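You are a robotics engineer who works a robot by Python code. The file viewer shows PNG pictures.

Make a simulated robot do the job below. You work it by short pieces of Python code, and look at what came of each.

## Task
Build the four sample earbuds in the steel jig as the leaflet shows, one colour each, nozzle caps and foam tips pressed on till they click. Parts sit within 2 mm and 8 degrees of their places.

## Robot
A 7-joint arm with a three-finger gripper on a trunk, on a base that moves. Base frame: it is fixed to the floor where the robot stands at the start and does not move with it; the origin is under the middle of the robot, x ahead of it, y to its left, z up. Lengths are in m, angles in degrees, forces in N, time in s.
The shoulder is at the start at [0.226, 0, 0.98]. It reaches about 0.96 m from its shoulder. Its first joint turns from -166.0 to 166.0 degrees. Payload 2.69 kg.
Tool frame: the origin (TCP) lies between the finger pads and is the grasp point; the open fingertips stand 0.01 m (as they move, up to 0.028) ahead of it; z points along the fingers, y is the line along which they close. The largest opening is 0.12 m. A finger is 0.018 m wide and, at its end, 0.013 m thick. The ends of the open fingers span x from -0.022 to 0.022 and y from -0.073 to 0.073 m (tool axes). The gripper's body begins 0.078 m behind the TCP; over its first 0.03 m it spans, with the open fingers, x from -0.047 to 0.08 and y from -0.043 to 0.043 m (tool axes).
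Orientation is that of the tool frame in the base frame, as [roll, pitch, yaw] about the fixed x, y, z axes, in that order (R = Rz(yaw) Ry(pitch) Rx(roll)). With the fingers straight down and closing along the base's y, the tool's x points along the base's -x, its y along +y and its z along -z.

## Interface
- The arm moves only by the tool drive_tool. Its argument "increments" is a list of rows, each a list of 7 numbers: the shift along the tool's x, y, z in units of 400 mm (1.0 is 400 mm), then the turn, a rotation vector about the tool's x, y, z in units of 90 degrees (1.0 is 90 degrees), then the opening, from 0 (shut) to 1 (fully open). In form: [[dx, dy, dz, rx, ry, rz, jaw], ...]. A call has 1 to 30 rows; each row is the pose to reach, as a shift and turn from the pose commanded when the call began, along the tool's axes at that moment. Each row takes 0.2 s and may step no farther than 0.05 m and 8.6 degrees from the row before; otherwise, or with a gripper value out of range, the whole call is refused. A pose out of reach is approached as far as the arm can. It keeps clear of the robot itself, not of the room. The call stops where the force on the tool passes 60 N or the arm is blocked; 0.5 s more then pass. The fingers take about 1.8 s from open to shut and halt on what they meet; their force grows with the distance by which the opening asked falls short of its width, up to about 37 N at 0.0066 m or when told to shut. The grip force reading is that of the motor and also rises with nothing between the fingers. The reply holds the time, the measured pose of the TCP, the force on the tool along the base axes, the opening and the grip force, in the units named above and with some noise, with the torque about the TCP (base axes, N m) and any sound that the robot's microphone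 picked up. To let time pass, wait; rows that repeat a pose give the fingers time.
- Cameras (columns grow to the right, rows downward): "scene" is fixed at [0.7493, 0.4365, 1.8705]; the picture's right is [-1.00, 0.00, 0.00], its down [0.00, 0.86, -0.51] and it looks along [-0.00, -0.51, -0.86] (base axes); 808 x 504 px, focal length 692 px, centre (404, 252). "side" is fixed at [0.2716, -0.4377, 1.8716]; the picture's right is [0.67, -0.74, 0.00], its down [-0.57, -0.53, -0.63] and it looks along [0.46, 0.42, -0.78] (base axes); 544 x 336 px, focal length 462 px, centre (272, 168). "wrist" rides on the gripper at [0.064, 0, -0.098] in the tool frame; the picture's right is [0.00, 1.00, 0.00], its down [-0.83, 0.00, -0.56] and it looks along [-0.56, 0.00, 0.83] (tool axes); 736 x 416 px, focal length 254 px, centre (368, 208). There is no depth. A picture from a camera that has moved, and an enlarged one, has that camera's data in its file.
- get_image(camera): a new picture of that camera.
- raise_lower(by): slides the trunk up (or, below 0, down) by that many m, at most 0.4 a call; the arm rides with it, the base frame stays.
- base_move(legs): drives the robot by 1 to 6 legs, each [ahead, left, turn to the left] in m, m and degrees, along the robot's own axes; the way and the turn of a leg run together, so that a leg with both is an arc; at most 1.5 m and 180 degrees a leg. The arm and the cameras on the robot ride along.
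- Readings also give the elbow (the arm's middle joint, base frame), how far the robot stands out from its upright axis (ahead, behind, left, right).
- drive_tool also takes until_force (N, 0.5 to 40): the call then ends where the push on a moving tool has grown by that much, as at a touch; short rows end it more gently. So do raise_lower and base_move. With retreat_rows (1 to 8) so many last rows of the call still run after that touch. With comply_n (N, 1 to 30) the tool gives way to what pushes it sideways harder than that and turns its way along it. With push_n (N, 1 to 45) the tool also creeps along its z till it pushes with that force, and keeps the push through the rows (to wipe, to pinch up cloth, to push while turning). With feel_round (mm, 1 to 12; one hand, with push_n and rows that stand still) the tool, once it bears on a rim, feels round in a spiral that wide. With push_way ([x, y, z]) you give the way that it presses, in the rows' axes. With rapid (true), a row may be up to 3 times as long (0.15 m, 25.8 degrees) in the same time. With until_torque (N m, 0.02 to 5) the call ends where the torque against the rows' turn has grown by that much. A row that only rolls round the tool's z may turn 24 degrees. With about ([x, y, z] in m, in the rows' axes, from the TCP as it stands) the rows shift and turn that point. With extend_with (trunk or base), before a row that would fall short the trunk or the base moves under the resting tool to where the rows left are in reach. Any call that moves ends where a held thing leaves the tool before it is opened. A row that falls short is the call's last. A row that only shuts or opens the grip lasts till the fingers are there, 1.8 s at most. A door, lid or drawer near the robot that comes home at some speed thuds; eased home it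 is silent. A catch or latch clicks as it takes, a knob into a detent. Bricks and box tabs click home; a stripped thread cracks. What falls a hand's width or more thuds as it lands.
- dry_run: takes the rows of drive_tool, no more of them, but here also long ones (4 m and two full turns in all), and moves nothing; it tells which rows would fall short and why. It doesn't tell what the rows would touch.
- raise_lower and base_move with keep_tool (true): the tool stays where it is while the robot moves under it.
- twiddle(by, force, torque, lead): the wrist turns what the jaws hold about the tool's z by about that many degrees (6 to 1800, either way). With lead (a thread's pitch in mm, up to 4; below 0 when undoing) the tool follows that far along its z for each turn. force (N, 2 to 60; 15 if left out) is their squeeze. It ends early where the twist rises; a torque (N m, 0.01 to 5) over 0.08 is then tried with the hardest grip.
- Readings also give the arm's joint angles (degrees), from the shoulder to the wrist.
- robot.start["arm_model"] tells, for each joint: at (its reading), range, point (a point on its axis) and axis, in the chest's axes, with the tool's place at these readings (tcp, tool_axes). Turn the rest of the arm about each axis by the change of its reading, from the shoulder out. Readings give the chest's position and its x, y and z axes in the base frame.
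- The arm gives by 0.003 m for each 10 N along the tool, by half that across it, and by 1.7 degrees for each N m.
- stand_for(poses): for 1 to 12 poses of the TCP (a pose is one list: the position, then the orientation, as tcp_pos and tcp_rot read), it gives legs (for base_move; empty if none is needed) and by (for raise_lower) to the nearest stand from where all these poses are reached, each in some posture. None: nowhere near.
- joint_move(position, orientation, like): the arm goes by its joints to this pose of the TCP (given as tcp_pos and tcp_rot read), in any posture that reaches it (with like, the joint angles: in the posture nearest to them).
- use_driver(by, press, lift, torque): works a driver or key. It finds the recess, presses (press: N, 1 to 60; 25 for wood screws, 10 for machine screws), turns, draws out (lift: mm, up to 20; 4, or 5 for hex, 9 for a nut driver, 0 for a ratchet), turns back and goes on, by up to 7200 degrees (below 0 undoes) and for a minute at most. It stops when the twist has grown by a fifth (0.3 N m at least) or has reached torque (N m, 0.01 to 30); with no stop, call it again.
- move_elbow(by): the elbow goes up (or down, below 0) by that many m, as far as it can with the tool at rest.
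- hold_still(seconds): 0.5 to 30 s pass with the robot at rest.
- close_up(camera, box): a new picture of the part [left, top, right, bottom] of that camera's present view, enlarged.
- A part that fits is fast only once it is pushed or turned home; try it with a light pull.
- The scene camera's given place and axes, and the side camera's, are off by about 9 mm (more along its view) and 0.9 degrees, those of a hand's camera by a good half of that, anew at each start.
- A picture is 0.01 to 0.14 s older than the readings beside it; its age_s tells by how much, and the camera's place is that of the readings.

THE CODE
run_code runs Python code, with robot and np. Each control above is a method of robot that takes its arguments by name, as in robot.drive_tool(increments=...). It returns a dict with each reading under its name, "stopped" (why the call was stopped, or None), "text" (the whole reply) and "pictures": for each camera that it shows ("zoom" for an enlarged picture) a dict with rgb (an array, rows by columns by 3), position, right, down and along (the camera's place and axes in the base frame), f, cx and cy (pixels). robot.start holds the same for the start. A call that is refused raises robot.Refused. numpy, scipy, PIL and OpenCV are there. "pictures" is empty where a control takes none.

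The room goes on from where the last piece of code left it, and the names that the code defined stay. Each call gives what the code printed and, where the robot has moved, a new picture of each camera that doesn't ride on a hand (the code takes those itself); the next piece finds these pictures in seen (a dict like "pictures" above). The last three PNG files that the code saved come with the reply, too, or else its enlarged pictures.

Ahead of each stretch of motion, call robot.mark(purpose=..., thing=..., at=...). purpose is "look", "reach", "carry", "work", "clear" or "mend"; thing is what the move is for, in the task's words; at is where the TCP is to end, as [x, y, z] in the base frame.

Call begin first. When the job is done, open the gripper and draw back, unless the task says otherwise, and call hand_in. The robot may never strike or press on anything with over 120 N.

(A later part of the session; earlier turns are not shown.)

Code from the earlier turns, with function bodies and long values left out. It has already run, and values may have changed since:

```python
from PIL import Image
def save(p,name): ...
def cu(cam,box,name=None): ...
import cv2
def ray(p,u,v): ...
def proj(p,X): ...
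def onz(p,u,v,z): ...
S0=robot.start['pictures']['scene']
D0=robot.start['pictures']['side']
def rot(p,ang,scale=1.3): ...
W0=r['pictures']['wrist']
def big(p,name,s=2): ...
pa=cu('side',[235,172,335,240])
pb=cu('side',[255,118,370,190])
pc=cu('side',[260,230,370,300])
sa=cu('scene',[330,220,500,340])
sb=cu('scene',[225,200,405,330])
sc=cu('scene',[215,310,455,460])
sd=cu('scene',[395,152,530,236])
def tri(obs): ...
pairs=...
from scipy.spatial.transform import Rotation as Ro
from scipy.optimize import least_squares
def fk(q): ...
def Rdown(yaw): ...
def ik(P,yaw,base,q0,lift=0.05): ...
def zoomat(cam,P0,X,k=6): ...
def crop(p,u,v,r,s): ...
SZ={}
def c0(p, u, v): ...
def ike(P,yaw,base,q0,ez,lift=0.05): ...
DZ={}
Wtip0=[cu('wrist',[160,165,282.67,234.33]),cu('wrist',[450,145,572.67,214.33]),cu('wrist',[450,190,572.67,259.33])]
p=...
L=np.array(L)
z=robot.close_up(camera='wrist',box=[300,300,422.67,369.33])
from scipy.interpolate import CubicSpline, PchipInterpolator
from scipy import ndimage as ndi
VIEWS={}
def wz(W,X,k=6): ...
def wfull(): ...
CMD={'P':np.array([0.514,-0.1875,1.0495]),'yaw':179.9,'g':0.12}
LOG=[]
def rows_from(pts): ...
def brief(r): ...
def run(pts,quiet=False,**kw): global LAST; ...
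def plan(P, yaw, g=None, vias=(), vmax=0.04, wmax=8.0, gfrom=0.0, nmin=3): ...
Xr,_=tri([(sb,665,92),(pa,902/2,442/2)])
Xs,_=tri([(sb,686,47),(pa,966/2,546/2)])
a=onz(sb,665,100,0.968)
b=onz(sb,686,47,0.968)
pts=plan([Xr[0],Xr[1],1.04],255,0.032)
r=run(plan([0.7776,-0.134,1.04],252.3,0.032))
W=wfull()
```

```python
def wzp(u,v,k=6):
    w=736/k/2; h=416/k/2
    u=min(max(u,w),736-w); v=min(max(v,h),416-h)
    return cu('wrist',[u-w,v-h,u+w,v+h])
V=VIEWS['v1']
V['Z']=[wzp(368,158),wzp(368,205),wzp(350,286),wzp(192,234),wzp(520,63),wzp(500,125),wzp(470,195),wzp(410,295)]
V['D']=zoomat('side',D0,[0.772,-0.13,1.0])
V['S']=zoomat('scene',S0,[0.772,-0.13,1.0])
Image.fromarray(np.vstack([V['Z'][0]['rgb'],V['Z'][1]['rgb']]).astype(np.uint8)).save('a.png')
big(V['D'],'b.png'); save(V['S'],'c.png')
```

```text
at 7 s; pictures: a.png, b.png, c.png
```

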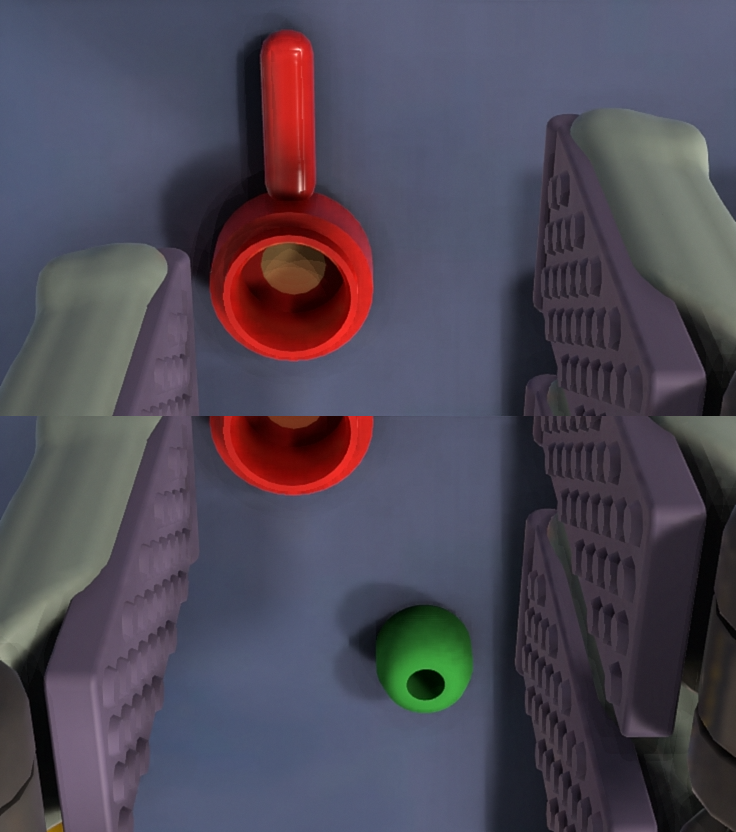

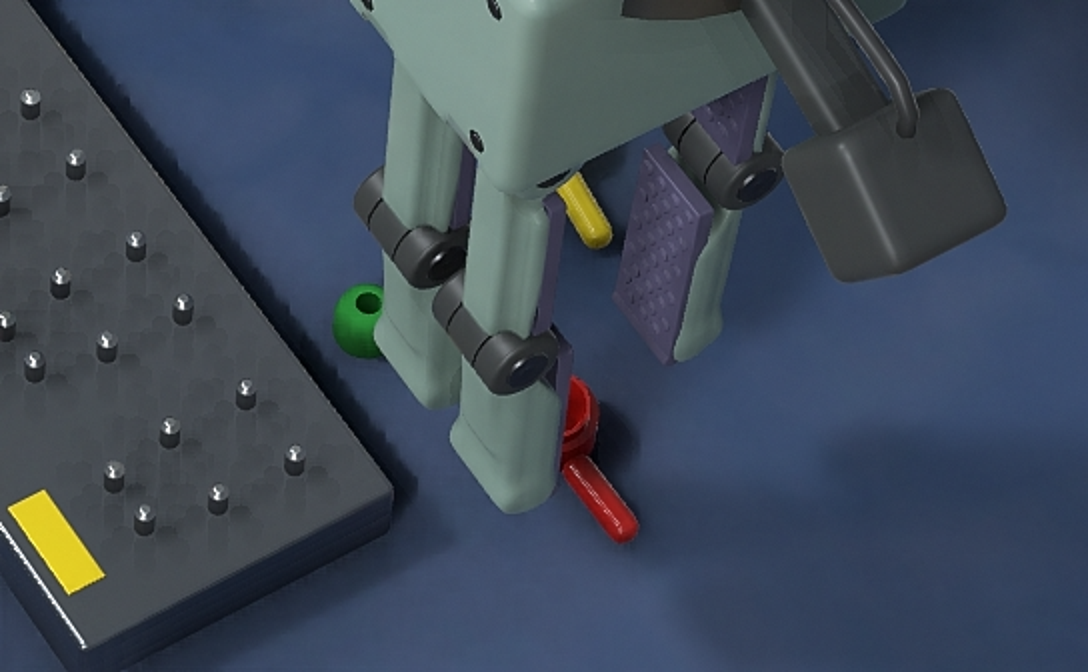

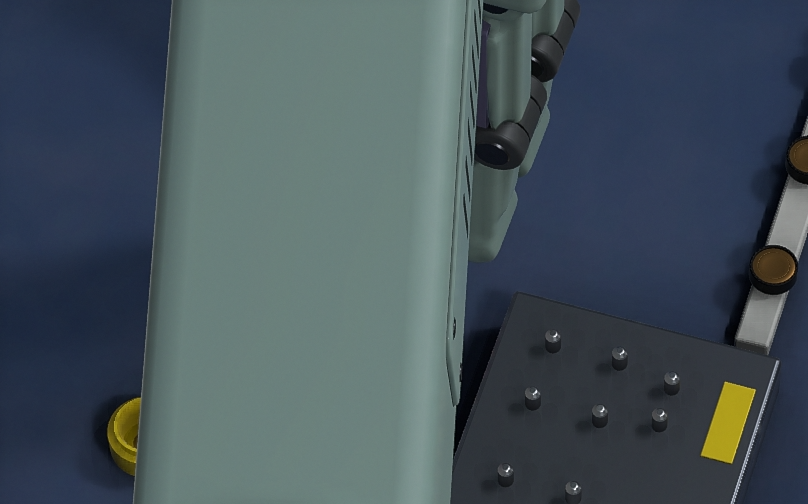

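```python
def Rc(p):
    R=np.array([p['right'],p['down'],p['along']]).T
    U,_,Vt=np.linalg.svd(R); return U@Vt
CAL={'scene':np.zeros(6),'side':np.zeros(6),'wrist':np.zeros(6)}; VN={}
def corr(p,cam,view=None,cal=None,vn=None):
    c=(cal or CAL)[cam].copy()
    R=Rc(p); pos=np.array(p['position'])+R@c[:3]; R=R@Ro.from_rotvec(c[3:]).as_matrix()
    n=(vn if vn is not None else VN).get(view) if cam=='wrist' else None
    if n is not None:
        pos=pos+n[:3]; R=Ro.from_rotvec(n[3:]).as_matrix()@R
    q=dict(p); q.update(position=pos,right=R[:,0],down=R[:,1],along=R[:,2]); return q
OBS=[]  # cam, view, pic(meta), u, v, name, sigma(m)
def meta(p): return {k:v for k,v in p.items() if k!='rgb'}
def addobs(cam,view,p,u,v,name,sig): OBS.append((cam,view,meta(p),u,v,name,sig))
PT={}; HZ={}
def cls(n): return n.split('_')[0]
def ba(verbose=True,sn=(0.0003,0.0012)):
    names=sorted({o[5] for o in OBS}); classes=sorted({cls(n) for n in names}); views=sorted({o[1] for o in OBS if o[0]=='wrist'})
    for n in names:
        if n not in PT:
            o=[o for o in OBS if o[5]==n][0]; PT[n]=onz(corr(o[2],o[0],o[1]),o[3],o[4],HZ.get(cls(n),0.978))
    x0=np.r_[CAL['scene'],CAL['side'],CAL['wrist'],np.concatenate([VN.get(v,np.zeros(6)) for v in views]),[HZ.get(c,0.978) for c in classes],np.concatenate([PT[n][:2] for n in names])]
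    nv=len(views); nc=len(classes)
    R0=np.array([Rc(o[2]) for o in OBS]); P0=np.array([o[2]['position'] for o in OBS])
    dc=np.array([[(o[3]-o[2]['cx'])/o[2]['f'],(o[4]-o[2]['cy'])/o[2]['f']] for o in OBS]); sig=np.array([o[6] for o in OBS])
    ci=np.array([['scene','side','wrist'].index(o[0]) for o in OBS]); vi=np.array([views.index(o[1]) if o[0]=='wrist' else nv for o in OBS])
    ni=np.array([names.index(o[5]) for o in OBS]); ki=np.array([classes.index(cls(o[5])) for o in OBS])
    def res(x):
        C=x[:18].reshape(3,6); N=np.vstack([x[18:18+6*nv].reshape(nv,6),np.zeros(6)]); H=x[18+6*nv:18+6*nv+nc]; XY=x[18+6*nv+nc:].reshape(-1,2)
        pos=P0+np.einsum('nij,nj->ni',R0,C[ci,:3])+N[vi,:3]
        R=Ro.from_rotvec(N[:,3:]).as_matrix()[vi]@R0@Ro.from_rotvec(C[:,3:]).as_matrix()[ci]
        X=np.c_[XY[ni],H[ki]]; d=np.einsum('nji,nj->ni',R,X-pos)
        return (d[:,:2]-dc*d[:,2:]),C,N
    def f(x):
        e,C,N=res(x); e=(e/sig[:,None]).ravel(); e=np.sign(e)*np.sqrt(2*4*(np.sqrt(1+e*e/4)-1))
        return np.r_[e,(C[:2,:3]/0.008).ravel(),(C[:2,3:]/0.012).ravel(),C[2,:3]/0.003,C[2,3:]/0.006,(N[:nv,:3]/sn[0]).ravel(),(N[:nv,3:]/sn[1]).ravel()]
    s=least_squares(f,x0,x_scale=0.001); x=s.x
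    e,C,N=res(x)
    for i,c in enumerate(['scene','side','wrist']): CAL[c]=C[i]
    for i,v in enumerate(views): VN[v]=N[i]
    for i,c in enumerate(classes): HZ[c]=x[18+6*nv+i]
    for i,n in enumerate(names): PT[n]=np.r_[x[18+6*nv+nc+2*i:][:2],HZ[cls(n)]]
    sd=np.sqrt(np.diag(np.linalg.inv(s.jac.T@s.jac)))
    if verbose:
        for i,c in enumerate(['scene','side','wrist']): print(c,(C[i,:3]*1000).round(2),np.degrees(C[i,3:]).round(3),'sd',(sd[6*i:6*i+3]*1000).round(2),np.degrees(sd[6*i+3:6*i+6]).round(3),'rms',np.sqrt((e[ci==i]**2).mean())*1000)
        for v in views[-8:]: print(' ',v,(VN[v][:3]*1000).round(2),np.degrees(VN[v][3:]).round(3))
        print({c:round(float(HZ[c]),5) for c in classes})
        for o,ee in zip(OBS,e):
            if np.linalg.norm(ee)>4*o[6]: print('  out',o[0],o[1],o[5],(ee*1000).round(2))
ren={'labW':'lab_W','labY':'lab_Y','tipG':'tip_G','tipW':'tip_W','shY':'sh_Y','capW':'cap_W','capY':'cap_Y','capR':'cap_R','capG':'cap_G','shG':'sh_G','shW':'sh_W','drv1':'drv_1','drv4':'drv_4','cell1':'cell_1'}
for k,n in ren.items():
    a,b=pairs[k]; addobs('scene',0,a[0],a[1]+.5,a[2]+.5,n,0.0004); addobs('side',0,b[0],b[1]+.25,b[2]+.25,n,0.0004)
for p,u,v,n in [(sb,665,92,'sh_R'),(sb,392,249,'tip_Y'),(sb,358,329,'tip_R'),(sa,488,216,'lab_R'),(sa,455,315,'lab_G'),(sd,366,313,'drv_2'),(sd,401,201,'drv_3'),(sc,620,227,'cell_2'),(sc,592,310,'cell_3'),(sc,564,397,'cell_4')]: addobs('scene',0,p,u+.5,v+.5,n,0.0004)
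for p,u,v,n in [(pa,902,442,'sh_R'),(pb,659,539,'tip_Y'),(pb,583,449,'tip_R'),(pa,409,431,'lab_R'),(pa,323,310,'lab_G'),(pc,415,276,'drv_2'),(pc,506,405,'drv_3')]: addobs('side',0,p,u/2+.25,v/2+.25,n,0.0004)
Z=VIEWS['v0']['Z']
for p,u,v,n in [(Z[0],305,165,'lab_Y'),(Z[0],493,202,'lab_R'),(Z[0],181,374,'tip_G'),(Z[0],41,96,'drv_1'),(Z[1],151,156,'drv_4'),(Z[1],352,198,'drv_3'),(Z[1],550,236,'drv_2'),(Z[2],262,387,'sh_R')]: addobs('wrist','v0',p,u+.5,v+.5,n,0.0004)
Z=VIEWS['v1']['Z']; W=VIEWS['v1']['W']
for p,u,v,n in [(Z[0],291,296,'sh_R'),(Z[1],426,268,'tip_G'),(W,367/2,486/2,'cap_W'),(W,351,289,'tip_W'),(W,524,63.5,'drv_2'),(W,505,125.5,'drv_1'),(W,491.5,197.5,'lab_Y')]: addobs('wrist','v1',p,u+.25,v+.25,n,0.0005)
ba()
for n in sorted(PT): print(n,PT[n])
Image.new('RGB',(8,8)).save('a.png')
```

```text
scene [1.84 3.04 4.73] [-0.479 -0.484  0.067] sd [4.7  5.09 5.09] [0.284 0.267 0.256] rms 0.1077801250182677
side [-2.14 -3.31  1.09] [ 0.517  0.287 -0.046] sd [4.13 4.08 5.32] [0.196 0.225 0.253] rms 0.12021127807439284
wrist [ 0.56 -3.14 -2.84] [-0.206  0.274 -0.069] sd [1.57 2.19 2.35] [0.189 0.212 0.228] rms 0.31784140494628293
  v0 [-0.01  0.03  0.02] [-0.017 -0.003  0.036]
  v1 [ 0.01 -0.04 -0.02] [ 0.012  0.022 -0.028]
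{'cap': 0.98068, 'cell': 0.97622, 'drv': 0.97599, 'lab': 0.98198, 'sh': 0.97681, 'tip': 0.97572}
cap_G [0.9625 0.1081 0.9807]
cap_R [0.9907 0.0477 0.9807]
cap_W [ 0.9433 -0.1088  0.9807]
cap_Y [0.9076 0.0079 0.9807]
cell_1 [0.7509 0.0866 0.9762]
cell_2 [0.7612 0.1193 0.9762]
cell_3 [0.772  0.1533 0.9762]
cell_4 [0.7824 0.1876 0.9762]
drv_1 [ 0.6858 -0.1265  0.976 ]
drv_2 [ 0.6751 -0.16    0.976 ]
drv_3 [ 0.6645 -0.1952  0.976 ]
drv_4 [ 0.6539 -0.2295  0.976 ]
lab_G [ 0.7221 -0.0011  0.982 ]
lab_R [ 0.7103 -0.0392  0.982 ]
lab_W [0.7337 0.037  0.982 ]
lab_Y [ 0.6985 -0.0774  0.982 ]
sh_G [0.9008 0.1311 0.9768]
sh_R [ 0.7883 -0.1245  0.9768]
sh_W [0.94   0.0053 0.9768]
sh_Y [ 0.8425 -0.0801  0.9768]
tip_G [ 0.7836 -0.0837  0.9757]
tip_R [ 0.9008 -0.0208  0.9757]
tip_W [ 0.8352 -0.0032  0.9757]
tip_Y [ 0.8904 -0.055   0.9757]
at 7 s; pictures: a.png
```

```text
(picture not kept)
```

```python
def gam(a,g=0.6): return (255*(a/255.)**g).astype(np.uint8)
def gcrop(p,u,v,r=25,s=6):
    im=gam(crop(p,u,v,r,s)).copy(); c=int(r*s)
    for k in range(-20,21,10):
        cv2.line(im,(c+k*s,0),(c+k*s,8),(255,255,0),1); cv2.line(im,(0,c+k*s),(8,c+k*s),(255,255,0),1)
    cv2.drawMarker(im,(c,c),(0,255,0),cv2.MARKER_CROSS,10,1); return im
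Z=VIEWS['v1']['Z']
picks=[(Z[0],190,250),(Z[1],198,142),(Z[0],548,116),(Z[0],534,306),(Z[1],527,95),(Z[1],515,251)]
ims=[gcrop(*k) for k in picks]
Image.fromarray(np.vstack([np.hstack(ims[:3]),np.hstack(ims[3:])])).save('a.png')
Image.fromarray(gam(np.vstack([w['rgb'][:, :] for w in Wtip0]))).resize((552,936)).save('b.png')
```

```text
at 7 s; pictures: a.png, b.png
```

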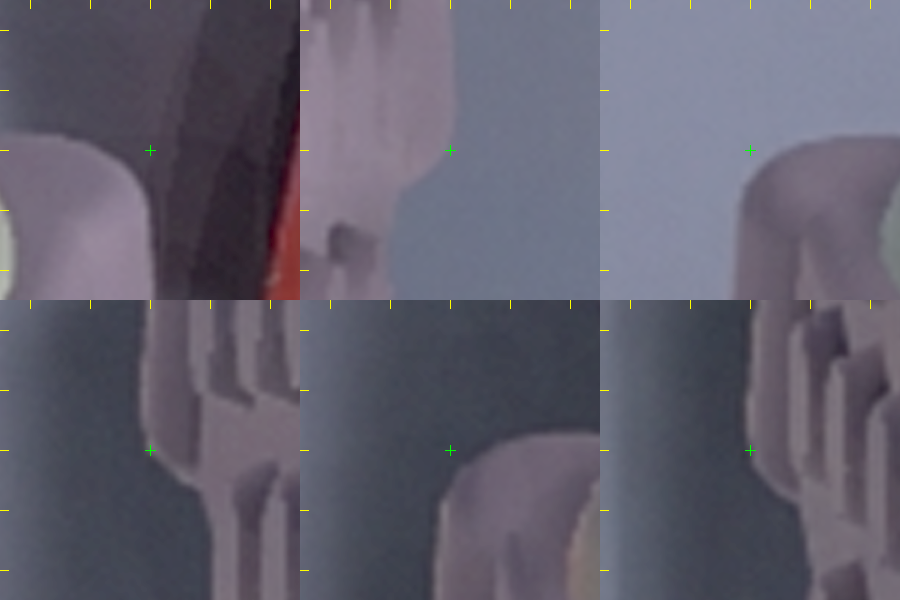

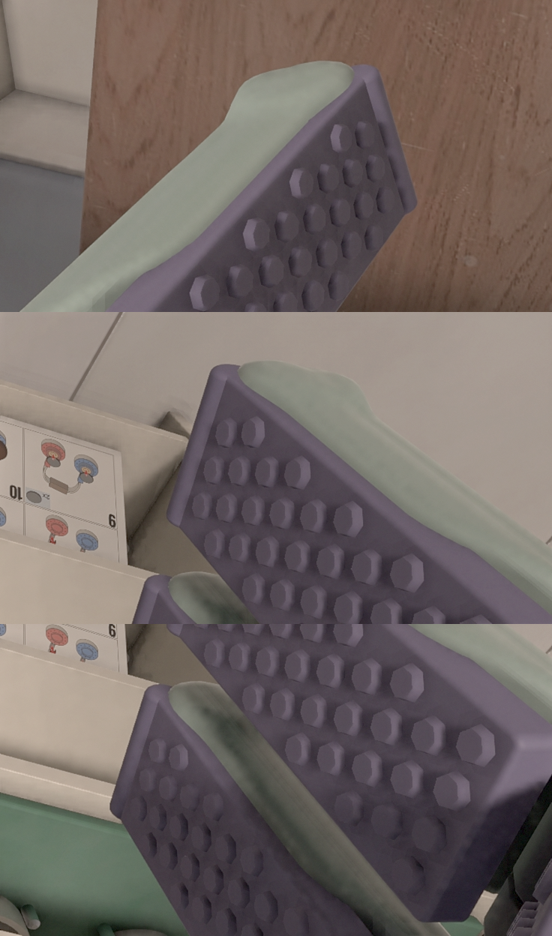

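```python
a_=np.radians(33.75)
RCT=np.array([[0,1,0],[-np.cos(a_),0,-np.sin(a_)],[-np.sin(a_),0,np.cos(a_)]]).T; TCT=np.array([0.064,0,-0.098])
def toolpose(p):
    R=Rc(p)@RCT.T; return np.array(p['position'])-R@TCT,R
for nm,p in [('start',W0),('v0',VIEWS['v0']['W']),('v1',VIEWS['v1']['W'])]:
    P,R=toolpose(p); print(nm,P,Ro.from_matrix(R).as_euler('xyz',degrees=True))
Z=VIEWS['v1']['Z']
FO=[(Z[0],190.3,247.5,0,1,-1,0),(Z[1],199,145,0,-1,-1,0),(Z[0],547.5,113.5,1,1,1,0),(Z[0],532.5,307,1,-1,1,0),(Z[1],526,92,-1,1,1,0),(Z[1],514,252,-1,-1,1,0),
    (Wtip0[0],503,88,0,1,-1,1),(Wtip0[0],557,277,0,-1,-1,1),(Wtip0[1],283,69,1,1,1,1),(Wtip0[1],220,275,1,-1,1,1),(Wtip0[2],197,80,-1,1,1,1),(Wtip0[2],144,251,-1,-1,1,1)]
def ff(x,show=False):
    c=x[:6]; z0,w,sp,dg=x[6:10]
    pos=TCT+RCT@c[:3]; R=RCT@Ro.from_rotvec(c[3:]).as_matrix(); e=[]
    for p,u,v,k,s,sy,op in FO:
        X=np.array([k*sp+s*w,sy*((0.1199 if op else 0.0315)+dg)/2,0.010 if op else z0]); d=R.T@(X-pos)
        e+= [p['cx']+p['f']*d[0]/d[2]-u-.5,p['cy']+p['f']*d[1]/d[2]-v-.5]
    if show: print(np.round(e,1))
    return np.r_[np.array(e)/2,c[:3]/0.005,c[3:]/0.01]
s=least_squares(ff,np.r_[np.zeros(6),0.027,0.009,0.013,0],x_scale=0.001); ff(s.x,True)
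sd=np.sqrt(np.diag(np.linalg.inv(s.jac.T@s.jac)))
print(s.x[:3]*1000,np.degrees(s.x[3:6]),s.x[6:]*1000); print(sd[:3]*1000,np.degrees(sd[3:6]),sd[6:]*1000)
Image.new('RGB',(8,8)).save('a.png')
```

```text
start [ 0.304  -0.306   1.0009] [ 179.9648    0.045  -179.7166]
v0 [ 0.5152 -0.1879  1.0505] [ 179.8771   -0.0122 -179.9742]
v1 [ 0.7778 -0.1333  1.0415] [ 179.7993   -0.0225 -107.5303]
[-0.9  0.9  0.8 -2.6 -0.8 -0.4 -0.6 -0.   0.7  1.5  0.5  0.6 -0.5 -0.3  0.7  0.4  0.7 -1.4 -0.9  2.6 -0.3  0.6  0.9 -2. ]
[-0.7043 -0.4819 -3.6664] [ 0.2715  0.5153 -0.3142] [28.3968  9.3087 12.9377  0.284 ]
[0.8197 0.8851 0.3142] [0.3871 0.3068 0.0724] [0.3527 0.0639 0.0801 0.2396]
at 7 s; pictures: a.png
```

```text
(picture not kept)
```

```python
def samp(p,X,sig=0.7):
    uv=proj(p,X)-0.5; im=p['rgb'].astype(np.float32)
    if sig: im=cv2.GaussianBlur(im,(0,0),sig)
    return cv2.remap(im,uv[...,0].astype(np.float32),uv[...,1].astype(np.float32),cv2.INTER_LINEAR,borderMode=cv2.BORDER_REPLICATE)
def rect(p,X,half=0.015,n=300,yaw=None):
    # top view on the plane z=X[2]; up in the picture = heading yaw
    if yaw is None: d=-np.array(p['down']); yaw=np.degrees(np.arctan2(d[1],d[0]))
    e1=np.array([np.cos(np.radians(yaw)),np.sin(np.radians(yaw)),0]); e2=np.array([e1[1],-e1[0],0])
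    t=(np.arange(n)+.5-n/2)/n*2*half
    G=np.asarray(X)+t[None,:,None]*e2-t[:,None,None]*e1
    def to(Y): d=np.asarray(Y)-np.asarray(X); return np.stack([d@e2,-d@e1],-1)/(2*half)*n+n/2-.5
    return samp(p,G,0),to,G
def circ(X,r,n=72,a0=0,a1=360):
    a=np.radians(np.linspace(a0,a1,n,endpoint=(a1-a0)<360)); return np.asarray(X)+r*np.c_[np.cos(a),np.sin(a),0*a]
def fitcirc(p,X,r,pol=1,rng=(0.0012,0.0005,0.0003),freer=True,arcs=None,chan=None):
    X=np.array(X,float); a=np.radians(np.arange(0,360,4.0)) if arcs is None else np.radians(np.concatenate([np.arange(u,v,3.0) for u,v in arcs]))
    U=np.c_[np.cos(a),np.sin(a),0*a]
    for w in rng:
        t=np.arange(-w,w+1e-9,0.00002)
        S=samp(p,X+(r+t)[None,:,None]*U[:,None,:])
        if pol==0: g=np.linalg.norm(ndi.gaussian_filter1d(S,3,axis=1,order=1,mode='nearest'),axis=2)
        else: g=pol*ndi.gaussian_filter1d(S@(np.array(chan,np.float32) if chan is not None else np.ones(3,np.float32)/3),3,axis=1,order=1,mode='nearest')
        k=g.argmax(1); rr=t[k]; st=g.max(1); wt=np.clip(st/max(np.median(st),1e-6),0,1)*((k>0)&(k<len(t)-1))
        A=np.c_[U[:,:2],np.ones(len(a))] if freer else U[:,:2]; ww=wt.copy()
        for sc in (0.5,0.3,0.2,0.15,0.1,0.1):
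            x=np.linalg.lstsq(A*ww[:,None],rr*ww,rcond=None)[0]; e=rr-A@x; ww=wt/np.sqrt(1+(e/max(sc*w,0.00005))**2)**2
        X[:2]+=x[:2]
        if freer: r+=x[2]
    return X,r,float(np.mean(np.abs(e)<0.00012))
def fitlab(p,X):
    im,to,G=rect(p,X,0.014,280,72.3); c=np.median(im[130:150,130:150].reshape(-1,3),0)
    ring=np.r_[im[60:220,70],im[60:220,210]]; b=np.median(ring,0)
    m=((im-b)@(c-b))/((c-b)@(c-b)); off=np.linalg.norm(im-b-m[...,None]*(c-b),axis=2)
    lab,_=ndi.label((m>0.5)&(off<60)); M=lab==lab[140,140]
    return G[M].mean(0),M.sum()*0.01
SPEC={'sh':(0.0069,1),'tip':(0.0025,1),'cap':(0.0016,0),'drv':(0.0052,-1),'cell':(0.0052,0)}
def inside(p,X,m):
    uv=proj(p,circ(X,m,8)); H,Wd=p['rgb'].shape[:2]
    return uv[:,0].min()>2 and uv[:,0].max()<Wd-2 and uv[:,1].min()>2 and uv[:,1].max()<H-2
def measure(p,cam,view,n,**kw):
    q=corr(p,cam,view); c=cls(n)
    if c=='lab': X,ar=fitlab(q,PT[n]); return q,X,ar,1.0
    r,pol=SPEC[c]
    if c=='cap': kw.setdefault('rng',(0.0007,0.0004,0.0003))
    X,r,g=fitcirc(q,PT[n],r,pol,**kw); return q,X,r,g
def tile(q,X,r,txt,half=0.011,n=132):
    im,to,G=rect(q,X,half,n); im=np.ascontiguousarray(gam(np.clip(im,0,255),0.7))
    for u in to(circ(X,r,24)): cv2.circle(im,(int(round(u[0])),int(round(u[1]))),0,(0,255,255),-1)
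    cv2.putText(im,txt,(2,10),0,0.35,(255,255,255),1); return im
def sheet(ims,name,cols=8):
    ims=list(ims)+[np.zeros_like(ims[0])]*((-len(ims))%cols)
    Image.fromarray(np.vstack([np.hstack(ims[i:i+cols]) for i in range(0,len(ims),cols)])).save(name)
CAND=[]
def collect(cam,view,pics,names):
    for n in names:
        for p in pics:
            if inside(corr(p,cam,view),PT[n],{'lab':0.011,'sh':0.008,'drv':0.006,'cell':0.006}.get(cls(n),0.0035)):
                q,X,r,g=measure(p,cam,view,n); CAND.append((cam,view,p,n,q,X,r,g)); break
collect('scene',0,list(SZ.values()),sorted(PT)); collect('side',0,list(DZ.values()),sorted(PT))
collect('wrist','v0',VIEWS['v0']['Z'],['lab_Y','lab_R','tip_G','drv_1','drv_2','drv_3','drv_4','sh_R'])
collect('wrist','v1',VIEWS['v1']['Z'],['lab_Y','tip_G','drv_1','drv_2','sh_R','tip_W','cap_W'])
sheet([tile(c[4],c[5],c[6] if cls(c[3])!='lab' else 0.001,f'{i} {c[3]} {c[7]:.1f}') for i,c in enumerate(CAND)],'a.png',9)
print([(i,round(c[6]*(1000 if cls(c[3])!='lab' else 1),2)) for i,c in enumerate(CAND)])
```

```text
[(0, np.float64(1.53)), (1, np.float64(1.48)), (2, np.float64(1.48)), (3, np.float64(1.5)), (4, np.float64(5.55)), (5, np.float64(5.51)), (6, np.float64(5.55)), (7, np.float64(5.52)), (8, np.float64(5.3)), (9, np.float64(5.28)), (10, np.float64(5.28)), (11, np.float64(5.29)), (12, np.float64(184.31)), (13, np.float64(176.67)), (14, np.float64(174.79)), (15, np.float64(176.43)), (16, np.float64(7.06)), (17, np.float64(7.11)), (18, np.float64(7.09)), (19, np.float64(7.12)), (20, np.float64(2.53)), (21, np.float64(2.54)), (22, np.float64(2.53)), (23, np.float64(2.52)), (24, np.float64(1.37)), (25, np.float64(1.47)), (26, np.float64(1.35)), (27, np.float64(1.37)), (28, np.float64(5.95)), (29, np.float64(5.94)), (30, np.float64(5.97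)), (31, np.float64(5.97)), (32, np.float64(5.32)), (33, np.float64(5.32)), (34, np.float64(5.34)), (35, np.float64(5.34)), (36, np.float64(176.59)), (37, np.float64(178.87)), (38, np.float64(178.72)), (39, np.float64(7.04)), (40, np.float64(7.09)), (41, np.float64(7.07)), (42, np.float64(7.08)), (43, np.float64(2.49)), (44, np.float64(2.5)), (45, np.float64(2.52)), (46, np.float64(2.52)), (47, np.float64(184.13)), (48, np.float64(184.25)), (49, np.float64(2.52)), (50, np.float64(5.26)), (51, np.float64(5.26)), (52, np.float64(5.25)), (53, np.float64(5.23)), (54, np.float64(7.1)), (55, np.float64(173.57)), (56, np.float64(2.53)), (57, np.float64(5.31)), (58, np.float64(5.33)), (59, np.float64(7.04)), (60, np.float64(2.52)), (61, np.float64(1.79))]
at 7 s; pictures: a.png
```

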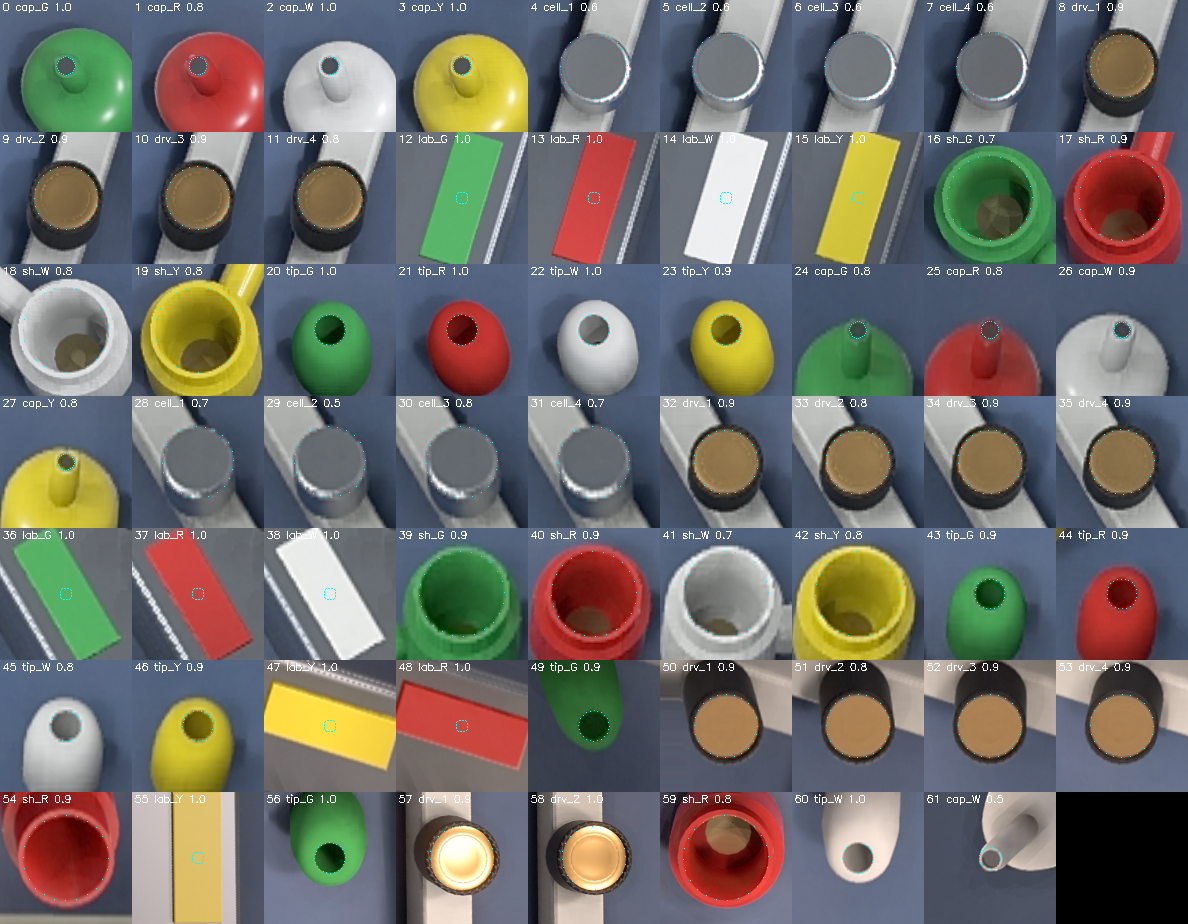

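```python
OBS.clear()
def commit(c,sig=None):
    cam,view,p,n,q,X,r,g=c; u,v=proj(q,X)
    s={'scene':0.00008,'side':0.00012,'wrist':0.00008}[cam]*{'cell':3,'lab':1.5}.get(cls(n),1)
    addobs(cam,view,p,u,v,n,sig or s)
for c in CAND: commit(c)
FP=np.array([0.028,0.0093,0.013,0.0003])
def ba(verbose=True,sn=(0.0003,0.0012)):
    global FP
    names=sorted({o[5] for o in OBS}); classes=sorted({cls(n) for n in names}); views=sorted({o[1] for o in OBS if o[0]=='wrist'})
    for n in names:
        if n not in PT:
            o=[o for o in OBS if o[5]==n][0]; PT[n]=onz(corr(o[2],o[0],o[1]),o[3],o[4],HZ.get(cls(n),0.978))
    x0=np.r_[CAL['scene'],CAL['side'],CAL['wrist'],np.concatenate([VN.get(v,np.zeros(6)) for v in views]),[HZ.get(c,0.978) for c in classes],np.concatenate([PT[n][:2] for n in names]),FP]
    nv=len(views); nc=len(classes)
    R0=np.array([Rc(o[2]) for o in OBS]); P0=np.array([o[2]['position'] for o in OBS])
    dc=np.array([[(o[3]-o[2]['cx'])/o[2]['f'],(o[4]-o[2]['cy'])/o[2]['f']] for o in OBS]); sig=np.array([o[6] for o in OBS])
    ci=np.array([['scene','side','wrist'].index(o[0]) for o in OBS]); vi=np.array([views.index(o[1]) if o[0]=='wrist' else nv for o in OBS])
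    ni=np.array([names.index(o[5]) for o in OBS]); ki=np.array([classes.index(cls(o[5])) for o in OBS])
    def res(x):
        C=x[:18].reshape(3,6); N=np.vstack([x[18:18+6*nv].reshape(nv,6),np.zeros(6)]); H=x[18+6*nv:18+6*nv+nc]; XY=x[18+6*nv+nc:-4].reshape(-1,2)
        pos=P0+np.einsum('nij,nj->ni',R0,C[ci,:3])+N[vi,:3]
        R=Ro.from_rotvec(N[:,3:]).as_matrix()[vi]@R0@Ro.from_rotvec(C[:,3:]).as_matrix()[ci]
        X=np.c_[XY[ni],H[ki]]; d=np.einsum('nji,nj->ni',R,X-pos)
        return (d[:,:2]-dc*d[:,2:]),C,N
    def f(x):
        e,C,N=res(x); e=(e/sig[:,None]).ravel(); e=np.sign(e)*np.sqrt(2*4*(np.sqrt(1+e*e/4)-1))
        return np.r_[e,(C[:2,:3]/0.008).ravel(),(C[:2,3:]/0.012).ravel(),(N[:nv,:3]/sn[0]).ravel(),(N[:nv,3:]/sn[1]).ravel(),ff(np.r_[C[2],x[-4:]])]
    s=least_squares(f,x0,x_scale=0.001,max_nfev=40); x=s.x; FP=x[-4:]
    e,C,N=res(x)
    for i,c in enumerate(['scene','side','wrist']): CAL[c]=C[i]
    for i,v in enumerate(views): VN[v]=N[i]
    for i,c in enumerate(classes): HZ[c]=x[18+6*nv+i]
    for i,n in enumerate(names): PT[n]=np.r_[x[18+6*nv+nc+2*i:][:2],HZ[cls(n)]]
    sd=np.sqrt(np.diag(np.linalg.inv(s.jac.T@s.jac)))
    if verbose:
        for i,c in enumerate(['scene','side','wrist']): print(c,(C[i,:3]*1000).round(2),np.degrees(C[i,3:]).round(3),'sd',(sd[6*i:6*i+3]*1000).round(2),np.degrees(sd[6*i+3:6*i+6]).round(3),'rms %.3f'%(np.sqrt((e[ci==i]**2).mean())*1000))
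        for v in views[-8:]: print(' ',v,(VN[v][:3]*1000).round(2),np.degrees(VN[v][3:]).round(3))
        print({c:round(float(HZ[c]),5) for c in classes},'sd',(sd[18+6*nv:][:nc]*1000).round(2),'FP',FP*1000)
        for o,ee in zip(OBS,e):
            if np.linalg.norm(ee)>4*o[6]: print('  out',o[0],o[1],o[5],(ee*1000).round(2))
ba()
# pins from the scene picture
pinpx={'Y':[(396,61),(382,101),(443,74),(429,114),(480,91),(471,117)],'R':[(363,155),(348,196),(411,168),(396,210),(448,185),(439,212)],'G':[(329,252),(314,295),(377,265),(362,308),(415,283),(405,312)],'W':[(293,353),(277,398),(342,367),(326,412),(380,386),(371,416)]}
JA=np.degrees(np.arctan2(*(PT['lab_W']-PT['lab_Y'])[[1,0]])); print('jig angle',JA,np.linalg.norm(PT['lab_W']-PT['lab_Y'])/3)
eL=np.array([np.cos(np.radians(JA)),np.sin(np.radians(JA)),0]); eS=np.array([-eL[1],eL[0],0])
q=corr(sa,'scene')
for k,L in pinpx.items():
    print(k,[(np.array([(onz(q,u+.5,v+.5,HZ['lab']+0.005)-PT['lab_'+k])@e for e in (eS,eL)])*1000).round(1).tolist() for u,v in L])
def overlay(q,X,prof,half=0.016,n=400,sz=None):
    u,v=proj(q,X); d=(np.asarray(X)-q['position'])@q['along']; r=half*q['f']/d; s=n/(2*r)
    im=np.ascontiguousarray(gam(crop(q,u-.5,v-.5,r,s),0.7))[:n,:n]; im=np.pad(im,((0,n-im.shape[0]),(0,n-im.shape[1]),(0,0)))
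    for rr,dz in prof:
        for w in (proj(q,circ(np.asarray(X)+[0,0,dz/1000],rr/1000,48))-[u,v]+r)*s: cv2.circle(im,(int(round(w[0])),int(round(w[1]))),0,(0,255,255),-1)
    return im
qa=corr(VIEWS['v0']['Z'][2],'wrist','v0'); qb=corr(VIEWS['v1']['Z'][0],'wrist','v1'); qc=corr(DZ['b'],'side')
prof=[(7.1,0),(8.1,0),(8.1,-3),(10,-4),(10,-11.5)]
sheet([overlay(qa,PT['sh_R'],prof),overlay(qb,PT['sh_R'],prof),overlay(qc,PT['sh_Y'],prof)],'a.png',3)
```

```text
scene [5.94 4.02 1.44] [-0.428 -0.754 -0.157] sd [1.61 2.09 1.92] [0.116 0.088 0.077] rms 0.031
side [ 1.3  -2.38 -0.31] [ 0.637  0.084 -0.309] sd [1.48 1.41 1.63] [0.069 0.082 0.073] rms 0.074
wrist [-0.17 -1.42 -3.75] [-0.142  0.316 -0.357] sd [0.23 0.19 0.3 ] [0.076 0.084 0.055] rms 0.026
  v0 [0.01 0.16 0.09] [-0.018 -0.03   0.035]
  v1 [-0.   -0.16 -0.08] [-0.027  0.022 -0.002]
{'cap': 0.98209, 'cell': 0.97744, 'drv': 0.97714, 'lab': 0.98308, 'sh': 0.97813, 'tip': 0.97679} sd [0.5  0.53 0.43 0.43 0.48 0.47] FP [28.1511  9.3303 12.9631  0.274 ]
jig angle 73.22601338483088 0.03997858547901679
Y [[-47.4, -7.7], [-47.4, 9.5], [-30.0, -7.4], [-30.1, 9.8], [-15.6, -4.5], [-15.6, 6.7]]
R [[-47.3, -7.8], [-47.5, 9.3], [-29.9, -7.7], [-30.0, 9.7], [-15.7, -4.9], [-15.7, 6.2]]
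G [[-47.3, -7.9], [-47.2, 9.3], [-30.1, -7.9], [-30.2, 9.2], [-15.8, -5.0], [-15.9, 6.5]]
W [[-47.3, -8.1], [-47.3, 9.2], [-30.0, -7.9], [-30.2, 9.3], [-15.9, -4.9], [-15.5, 6.3]]
at 7 s; pictures: a.png
```

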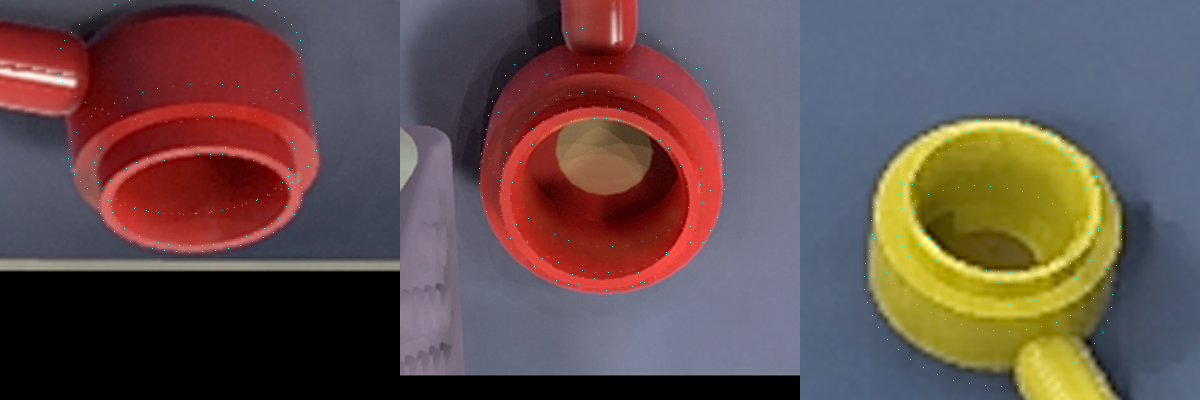

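```python
qs=corr(SZ['f'],'scene'); qs2=corr(SZ['e'],'scene'); qd=corr(cu('side',[170,155,260.67,211]),'side')
X0=onz(corr(S0,'scene'),443,395,0.965)
best=[]
for z in np.arange(0.958,0.972,0.00025):
    X=onz(qs2,*proj(qs2,X0),z); a=rect(qs2,X,0.014,120,73)[0].mean(2); b=rect(qd,X,0.014,120,73)[0].mean(2)
    a=ndi.gaussian_filter(a,1)-ndi.gaussian_filter(a,8); b=ndi.gaussian_filter(b,1)-ndi.gaussian_filter(b,8)
    best.append((round(z,5),round(float((a*b).sum()/np.sqrt((a*a).sum()*(b*b).sum())),3)))
print(sorted(best,key=lambda t:-t[1])[:5])
def grid_overlay(q,X,prof,half,n=300): return overlay(q,X,prof,half,n)
v0=[corr(p,'wrist','v0') for p in VIEWS['v0']['Z']]; v1=[corr(p,'wrist','v1') for p in VIEWS['v1']['Z']]
cY=PT['lab_Y']-0.0387*eS
pin=cY+0.00865*(eS-eL); pp=[(2,0),(2,4.5),(0.8,6)]
ims=[overlay(v0[0],pin,pp,0.007,300),overlay(corr(SZ['d'],'scene'),pin,pp,0.007,300),overlay(corr(DZ['b'],'side'),pin,pp,0.007,300)]
ims+=[overlay(v0[1],PT['drv_3'],[(6,0),(6,-5)],0.01,300),overlay(corr(DZ['e'],'side'),PT['cell_2'],[(5.5,0),(6,-0.5),(6,-5.4)],0.01,300),overlay(corr(SZ['e'],'scene'),PT['cell_2'],[(5.5,0),(6,-0.5),(6,-5.4)],0.01,300)]
cp=[(2.3,0),(2.3,-6),(10.2,-10),(10.2,-15)]
ims+=[overlay(v1[3],PT['cap_W']-[0,0,0.007],[(a,b+7) for a,b in cp],0.016,300),overlay(corr(DZ['c'],'side'),PT['cap_Y']-[0,0,0.007],[(a,b+7) for a,b in cp],0.016,300),overlay(corr(SZ['b'],'scene'),PT['cap_Y']-[0,0,0.007],[(a,b+7) for a,b in cp],0.016,300)]
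tp=[(2.5,5),(6.5,0),(6.5,-3),(5.5,-6)]
ims+=[overlay(q,PT[n]-[0,0,0.005],tp,0.011,300) for q,n in [(v1[2],'tip_W'),(corr(DZ['c'],'side'),'tip_W'),(v1[1],'tip_G')]]
sheet(ims,'a.png',3)
```

```text
[(np.float64(0.96675), 0.876), (np.float64(0.9665), 0.873), (np.float64(0.967), 0.793), (np.float64(0.96625), 0.783), (np.float64(0.96725), 0.643)]
at 7 s; pictures: a.png
```

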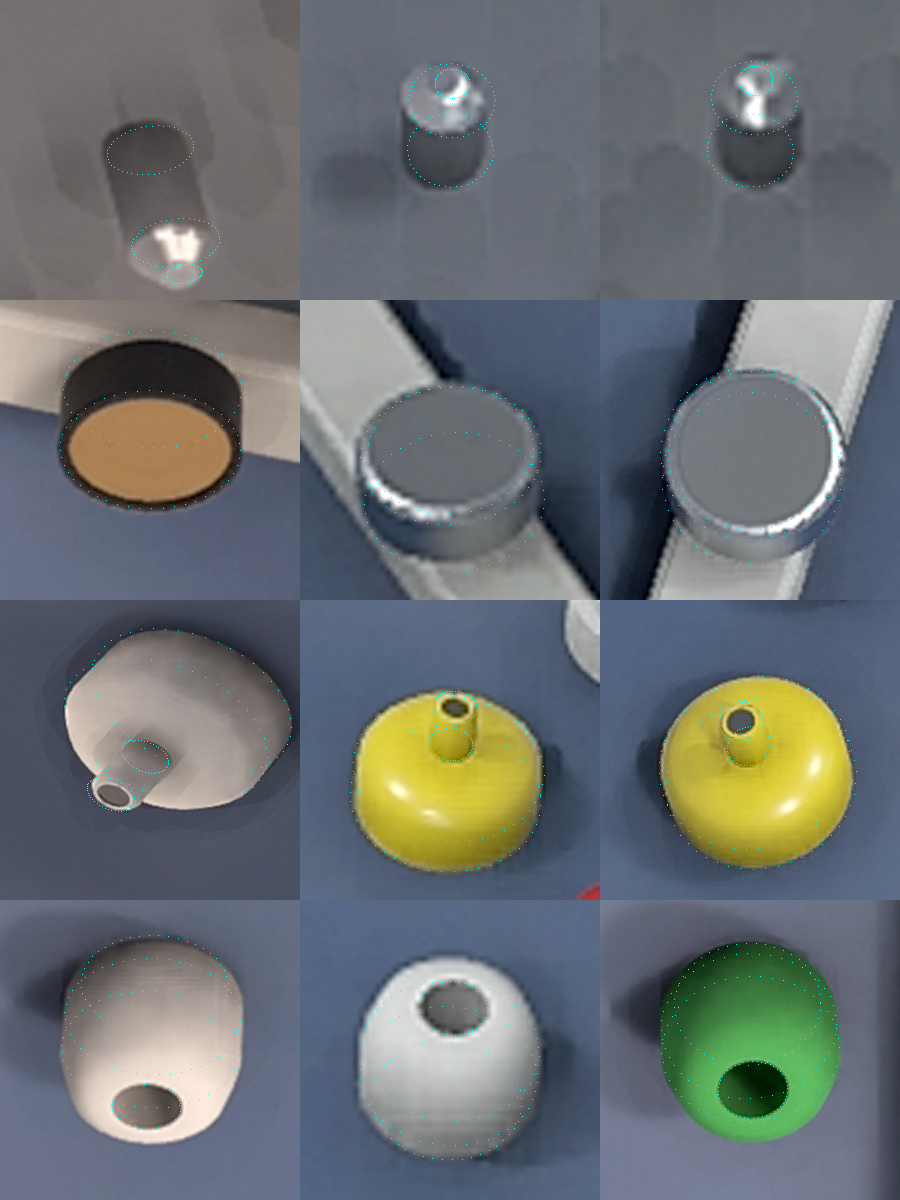

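```python
ZM=0.9666
def hv(a): return np.array([np.cos(np.radians(a)),np.sin(np.radians(a)),0.])
def stemdir(q,C,a0,zs,d0=0.015,d1=0.024):
    # C: shell axis (xy), zs: height of the stem's middle
    a=a0
    for it in range(3):
        e1=hv(a); e2=hv(a+90); d=np.linspace(d0,d1,19); t=np.arange(-0.007,0.007,0.00003)
        S=samp(q,np.r_[C[:2],zs]+d[:,None,None]*e1+t[None,:,None]*e2).mean(0)
        c=np.median(S[np.abs(t)<0.002],0); ch=S/(S.sum(1,keepdims=True)+30); cc=c/(c.sum()+30)
        if np.ptp(c)<60 and c.mean()>90: sgl=S[:,0]
        else: sgl=S@(c-c.mean())
        g=ndi.gaussian_filter1d(sgl,3,order=1); l=t[np.argmax(g*(t<-0.001))]; r=t[np.argmin(g*(t>0.001))]
        a+=np.degrees((l+r)/2/((d0+d1)/2))
    return a,(r-l)*1000
def best(cam,pics,X,m):
    for p in pics:
        q=corr(p,cam)
        if inside(q,X,m): return q
STEM={}
for k,a0 in [('R',252.3),('Y',241),('W',315),('G',133)]:
    X=PT['sh_'+k]; M=np.r_[X[:2],ZM+0.004]+0.02*hv(a0)
    qs=best('scene',list(SZ.values())+[sb,sc],M,0.008); qd=best('side',DZ.values(),M,0.008)
    for zs in (0.003,0.004):
        print(k,zs,np.round(stemdir(qs,X,a0,ZM+zs),2),np.round(stemdir(qd,X,a0,ZM+zs),2),np.round(stemdir(v1[0],X,a0,ZM+zs),2) if k=='R' else '',np.round(stemdir(v0[2],X,a0,ZM+zs),2) if k=='R' else '')
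# jig model: match pin crops between nests and views
ims=[]
for q in (v0[0],corr(SZ['d'],'scene'),corr(DZ['b'],'side')):
    C=PT['lab_Y']-0.0386*eS+[0,0,0.0]
    im,to,G=rect(q,C+[0,0,0.0063]+0.007*eS,0.022,440,JA+90); im=np.ascontiguousarray(gam(np.clip(im,0,255),0.7))
    for a,b in [(-8.65,-8.65),(-8.65,8.65),(8.65,-8.65),(8.65,8.65),(23,-5.6),(23,5.6)]:
        for u in to(circ(C+(a*eS+b*eL)/1000,0.0008,12)): cv2.circle(im,(int(round(u[0])),int(round(u[1]))),0,(255,0,0),-1)
    ims.append(im)
sheet(ims,'a.png',3)
```

```text
R 0.003 [252.7    5.85] [252.83   6.42] [253.05   5.97] [253.75  11.73]
R 0.004 [251.99   5.82] [251.42   6.39] [252.92   5.94] [248.82  11.67]
Y 0.003 [244.53   6.21] [244.53   6.33]  
Y 0.004 [243.51   6.21] [243.34   6.33]  
W 0.003 [320.47   6.21] [320.64   8.1 ]  
W 0.004 [321.13   6.18] [318.13   8.07]  
G 0.003 [138.2    5.82] [138.29   8.16]  
G 0.004 [137.8    5.85] [141.02   8.13]
at 7 s; pictures: a.png
```

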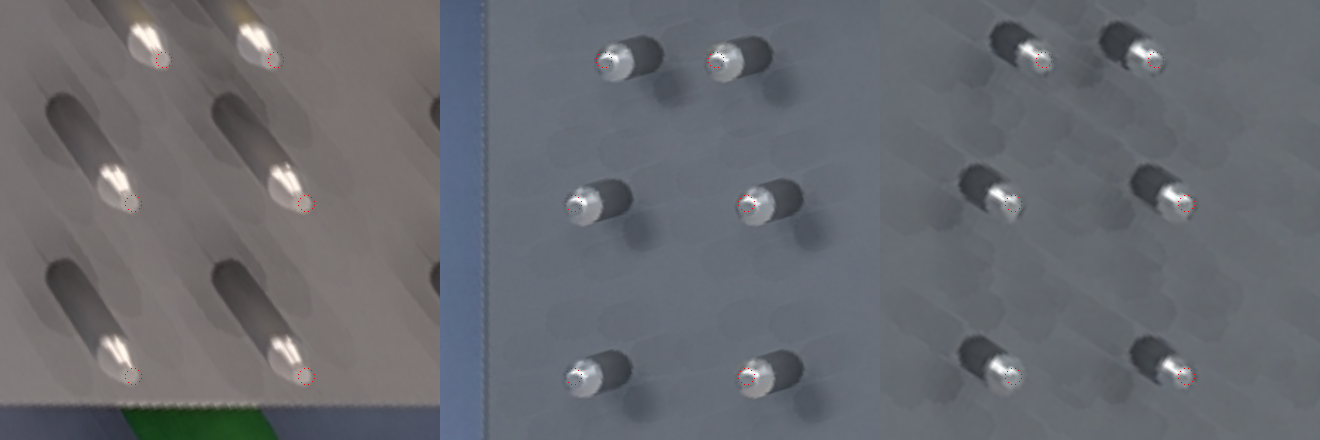

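```python
STEM={'R':252.85,'Y':244.5,'W':320.5,'G':138.2}
ST={}
def wrap(a,ref): return ref+(a-ref+180)%360-180
def here(view=None,W=None):
    W=W or wfull(); P,R=toolpose(W); n=VN.get(view)
    if n is not None:
        Rn=Ro.from_rotvec(n[3:]).as_matrix(); c=np.array(W['position']); P=c+n[:3]+Rn@(P-c); R=Rn@R
    ST.update(W=W,P=P,R=R,tip=P+R@[0,0,0.028],yaw=wrap(np.degrees(np.arctan2(R[1,0],R[0,0])),CMD['yaw']),view=view)
    ST['off']=CMD['P']-(ST['tip']+[0,0,0.028]); ST['yoff']=CMD['yaw']-ST['yaw']
    return ST
def c_of(tip): return np.asarray(tip,float)+[0,0,0.028]+ST['off']   # commanded TCP for a wanted fingertip centre
def showst(): print('tip',ST['tip'],'yaw %.2f'%ST['yaw'],'tilt',np.degrees(ST['R'][:2,2]).round(2),'off',(ST['off']*1000).round(2),'%.2f'%ST['yoff'])
here('v1',VIEWS['v1']['W']); showst()
def grip_pt(X,yaw,r,z): 
    d=(r-np.sqrt(r*r-0.0038**2))/2
    return np.r_[(np.asarray(X)-d*hv(yaw-90))[:2],z]
tg=grip_pt(PT['sh_R'],STEM['R'],0.01,ZM+0.0053); print(tg)
robot.mark(purpose='reach',thing='red earbud shell',at=list(map(float,tg+[0,0,0.028])))
r=run(plan(c_of(tg),STEM['R']+ST['yoff'],vias=[c_of(tg+[0,0,0.016])],vmax=0.012))
here(); showst(); print('err',(ST['tip']-tg)*1000)
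p=wzp(368,175); 
def tl(X): return ST['R'].T@(np.asarray(X)-ST['tip'])*1000
q,X,rr,g=measure(p,'wrist',None,'sh_R'); print((X-PT['sh_R'])*1000,rr,g,'in tool',tl(X))
save(p,'a.png')
```

```text
tip [ 0.7777 -0.1335  1.0134] yaw 252.47 tilt [-0.22  0.01] off [-0.09 -0.49 -1.36] -0.17
[ 0.7898 -0.1241  0.9719]
t 8.2 tcp [0.7888, -0.1242, 0.9989] [-179.8, 0.1, -107.3] F [-0.2, -0.6, -0.4] T [0.01, -0.02, -0.01] w 0.0315 gf 0.1 elb [0.7625, 0.2267, 1.1535] q [-24.1, 108.1, 71.3, 109.5, 66.6, 100.6, 16.5] stop None
   | joints allow a turn about the tool's z of: [160.0, -190.0]
   cmd [ 0.7897 -0.1246  0.9985] 252.68
tip [ 0.7904 -0.1254  0.9715] yaw 253.02 tilt [0.31 0.1 ] off [-0.65  0.83 -0.96] -0.34
err [ 0.552  -1.3189 -0.3942]
[-0.3187 -0.4626  0.    ] 0.007085899847945451 0.7777777777777778 in tool [-0.5869  1.4271 -6.628 ]
at 8 s; pictures: scene, side, a.png
```

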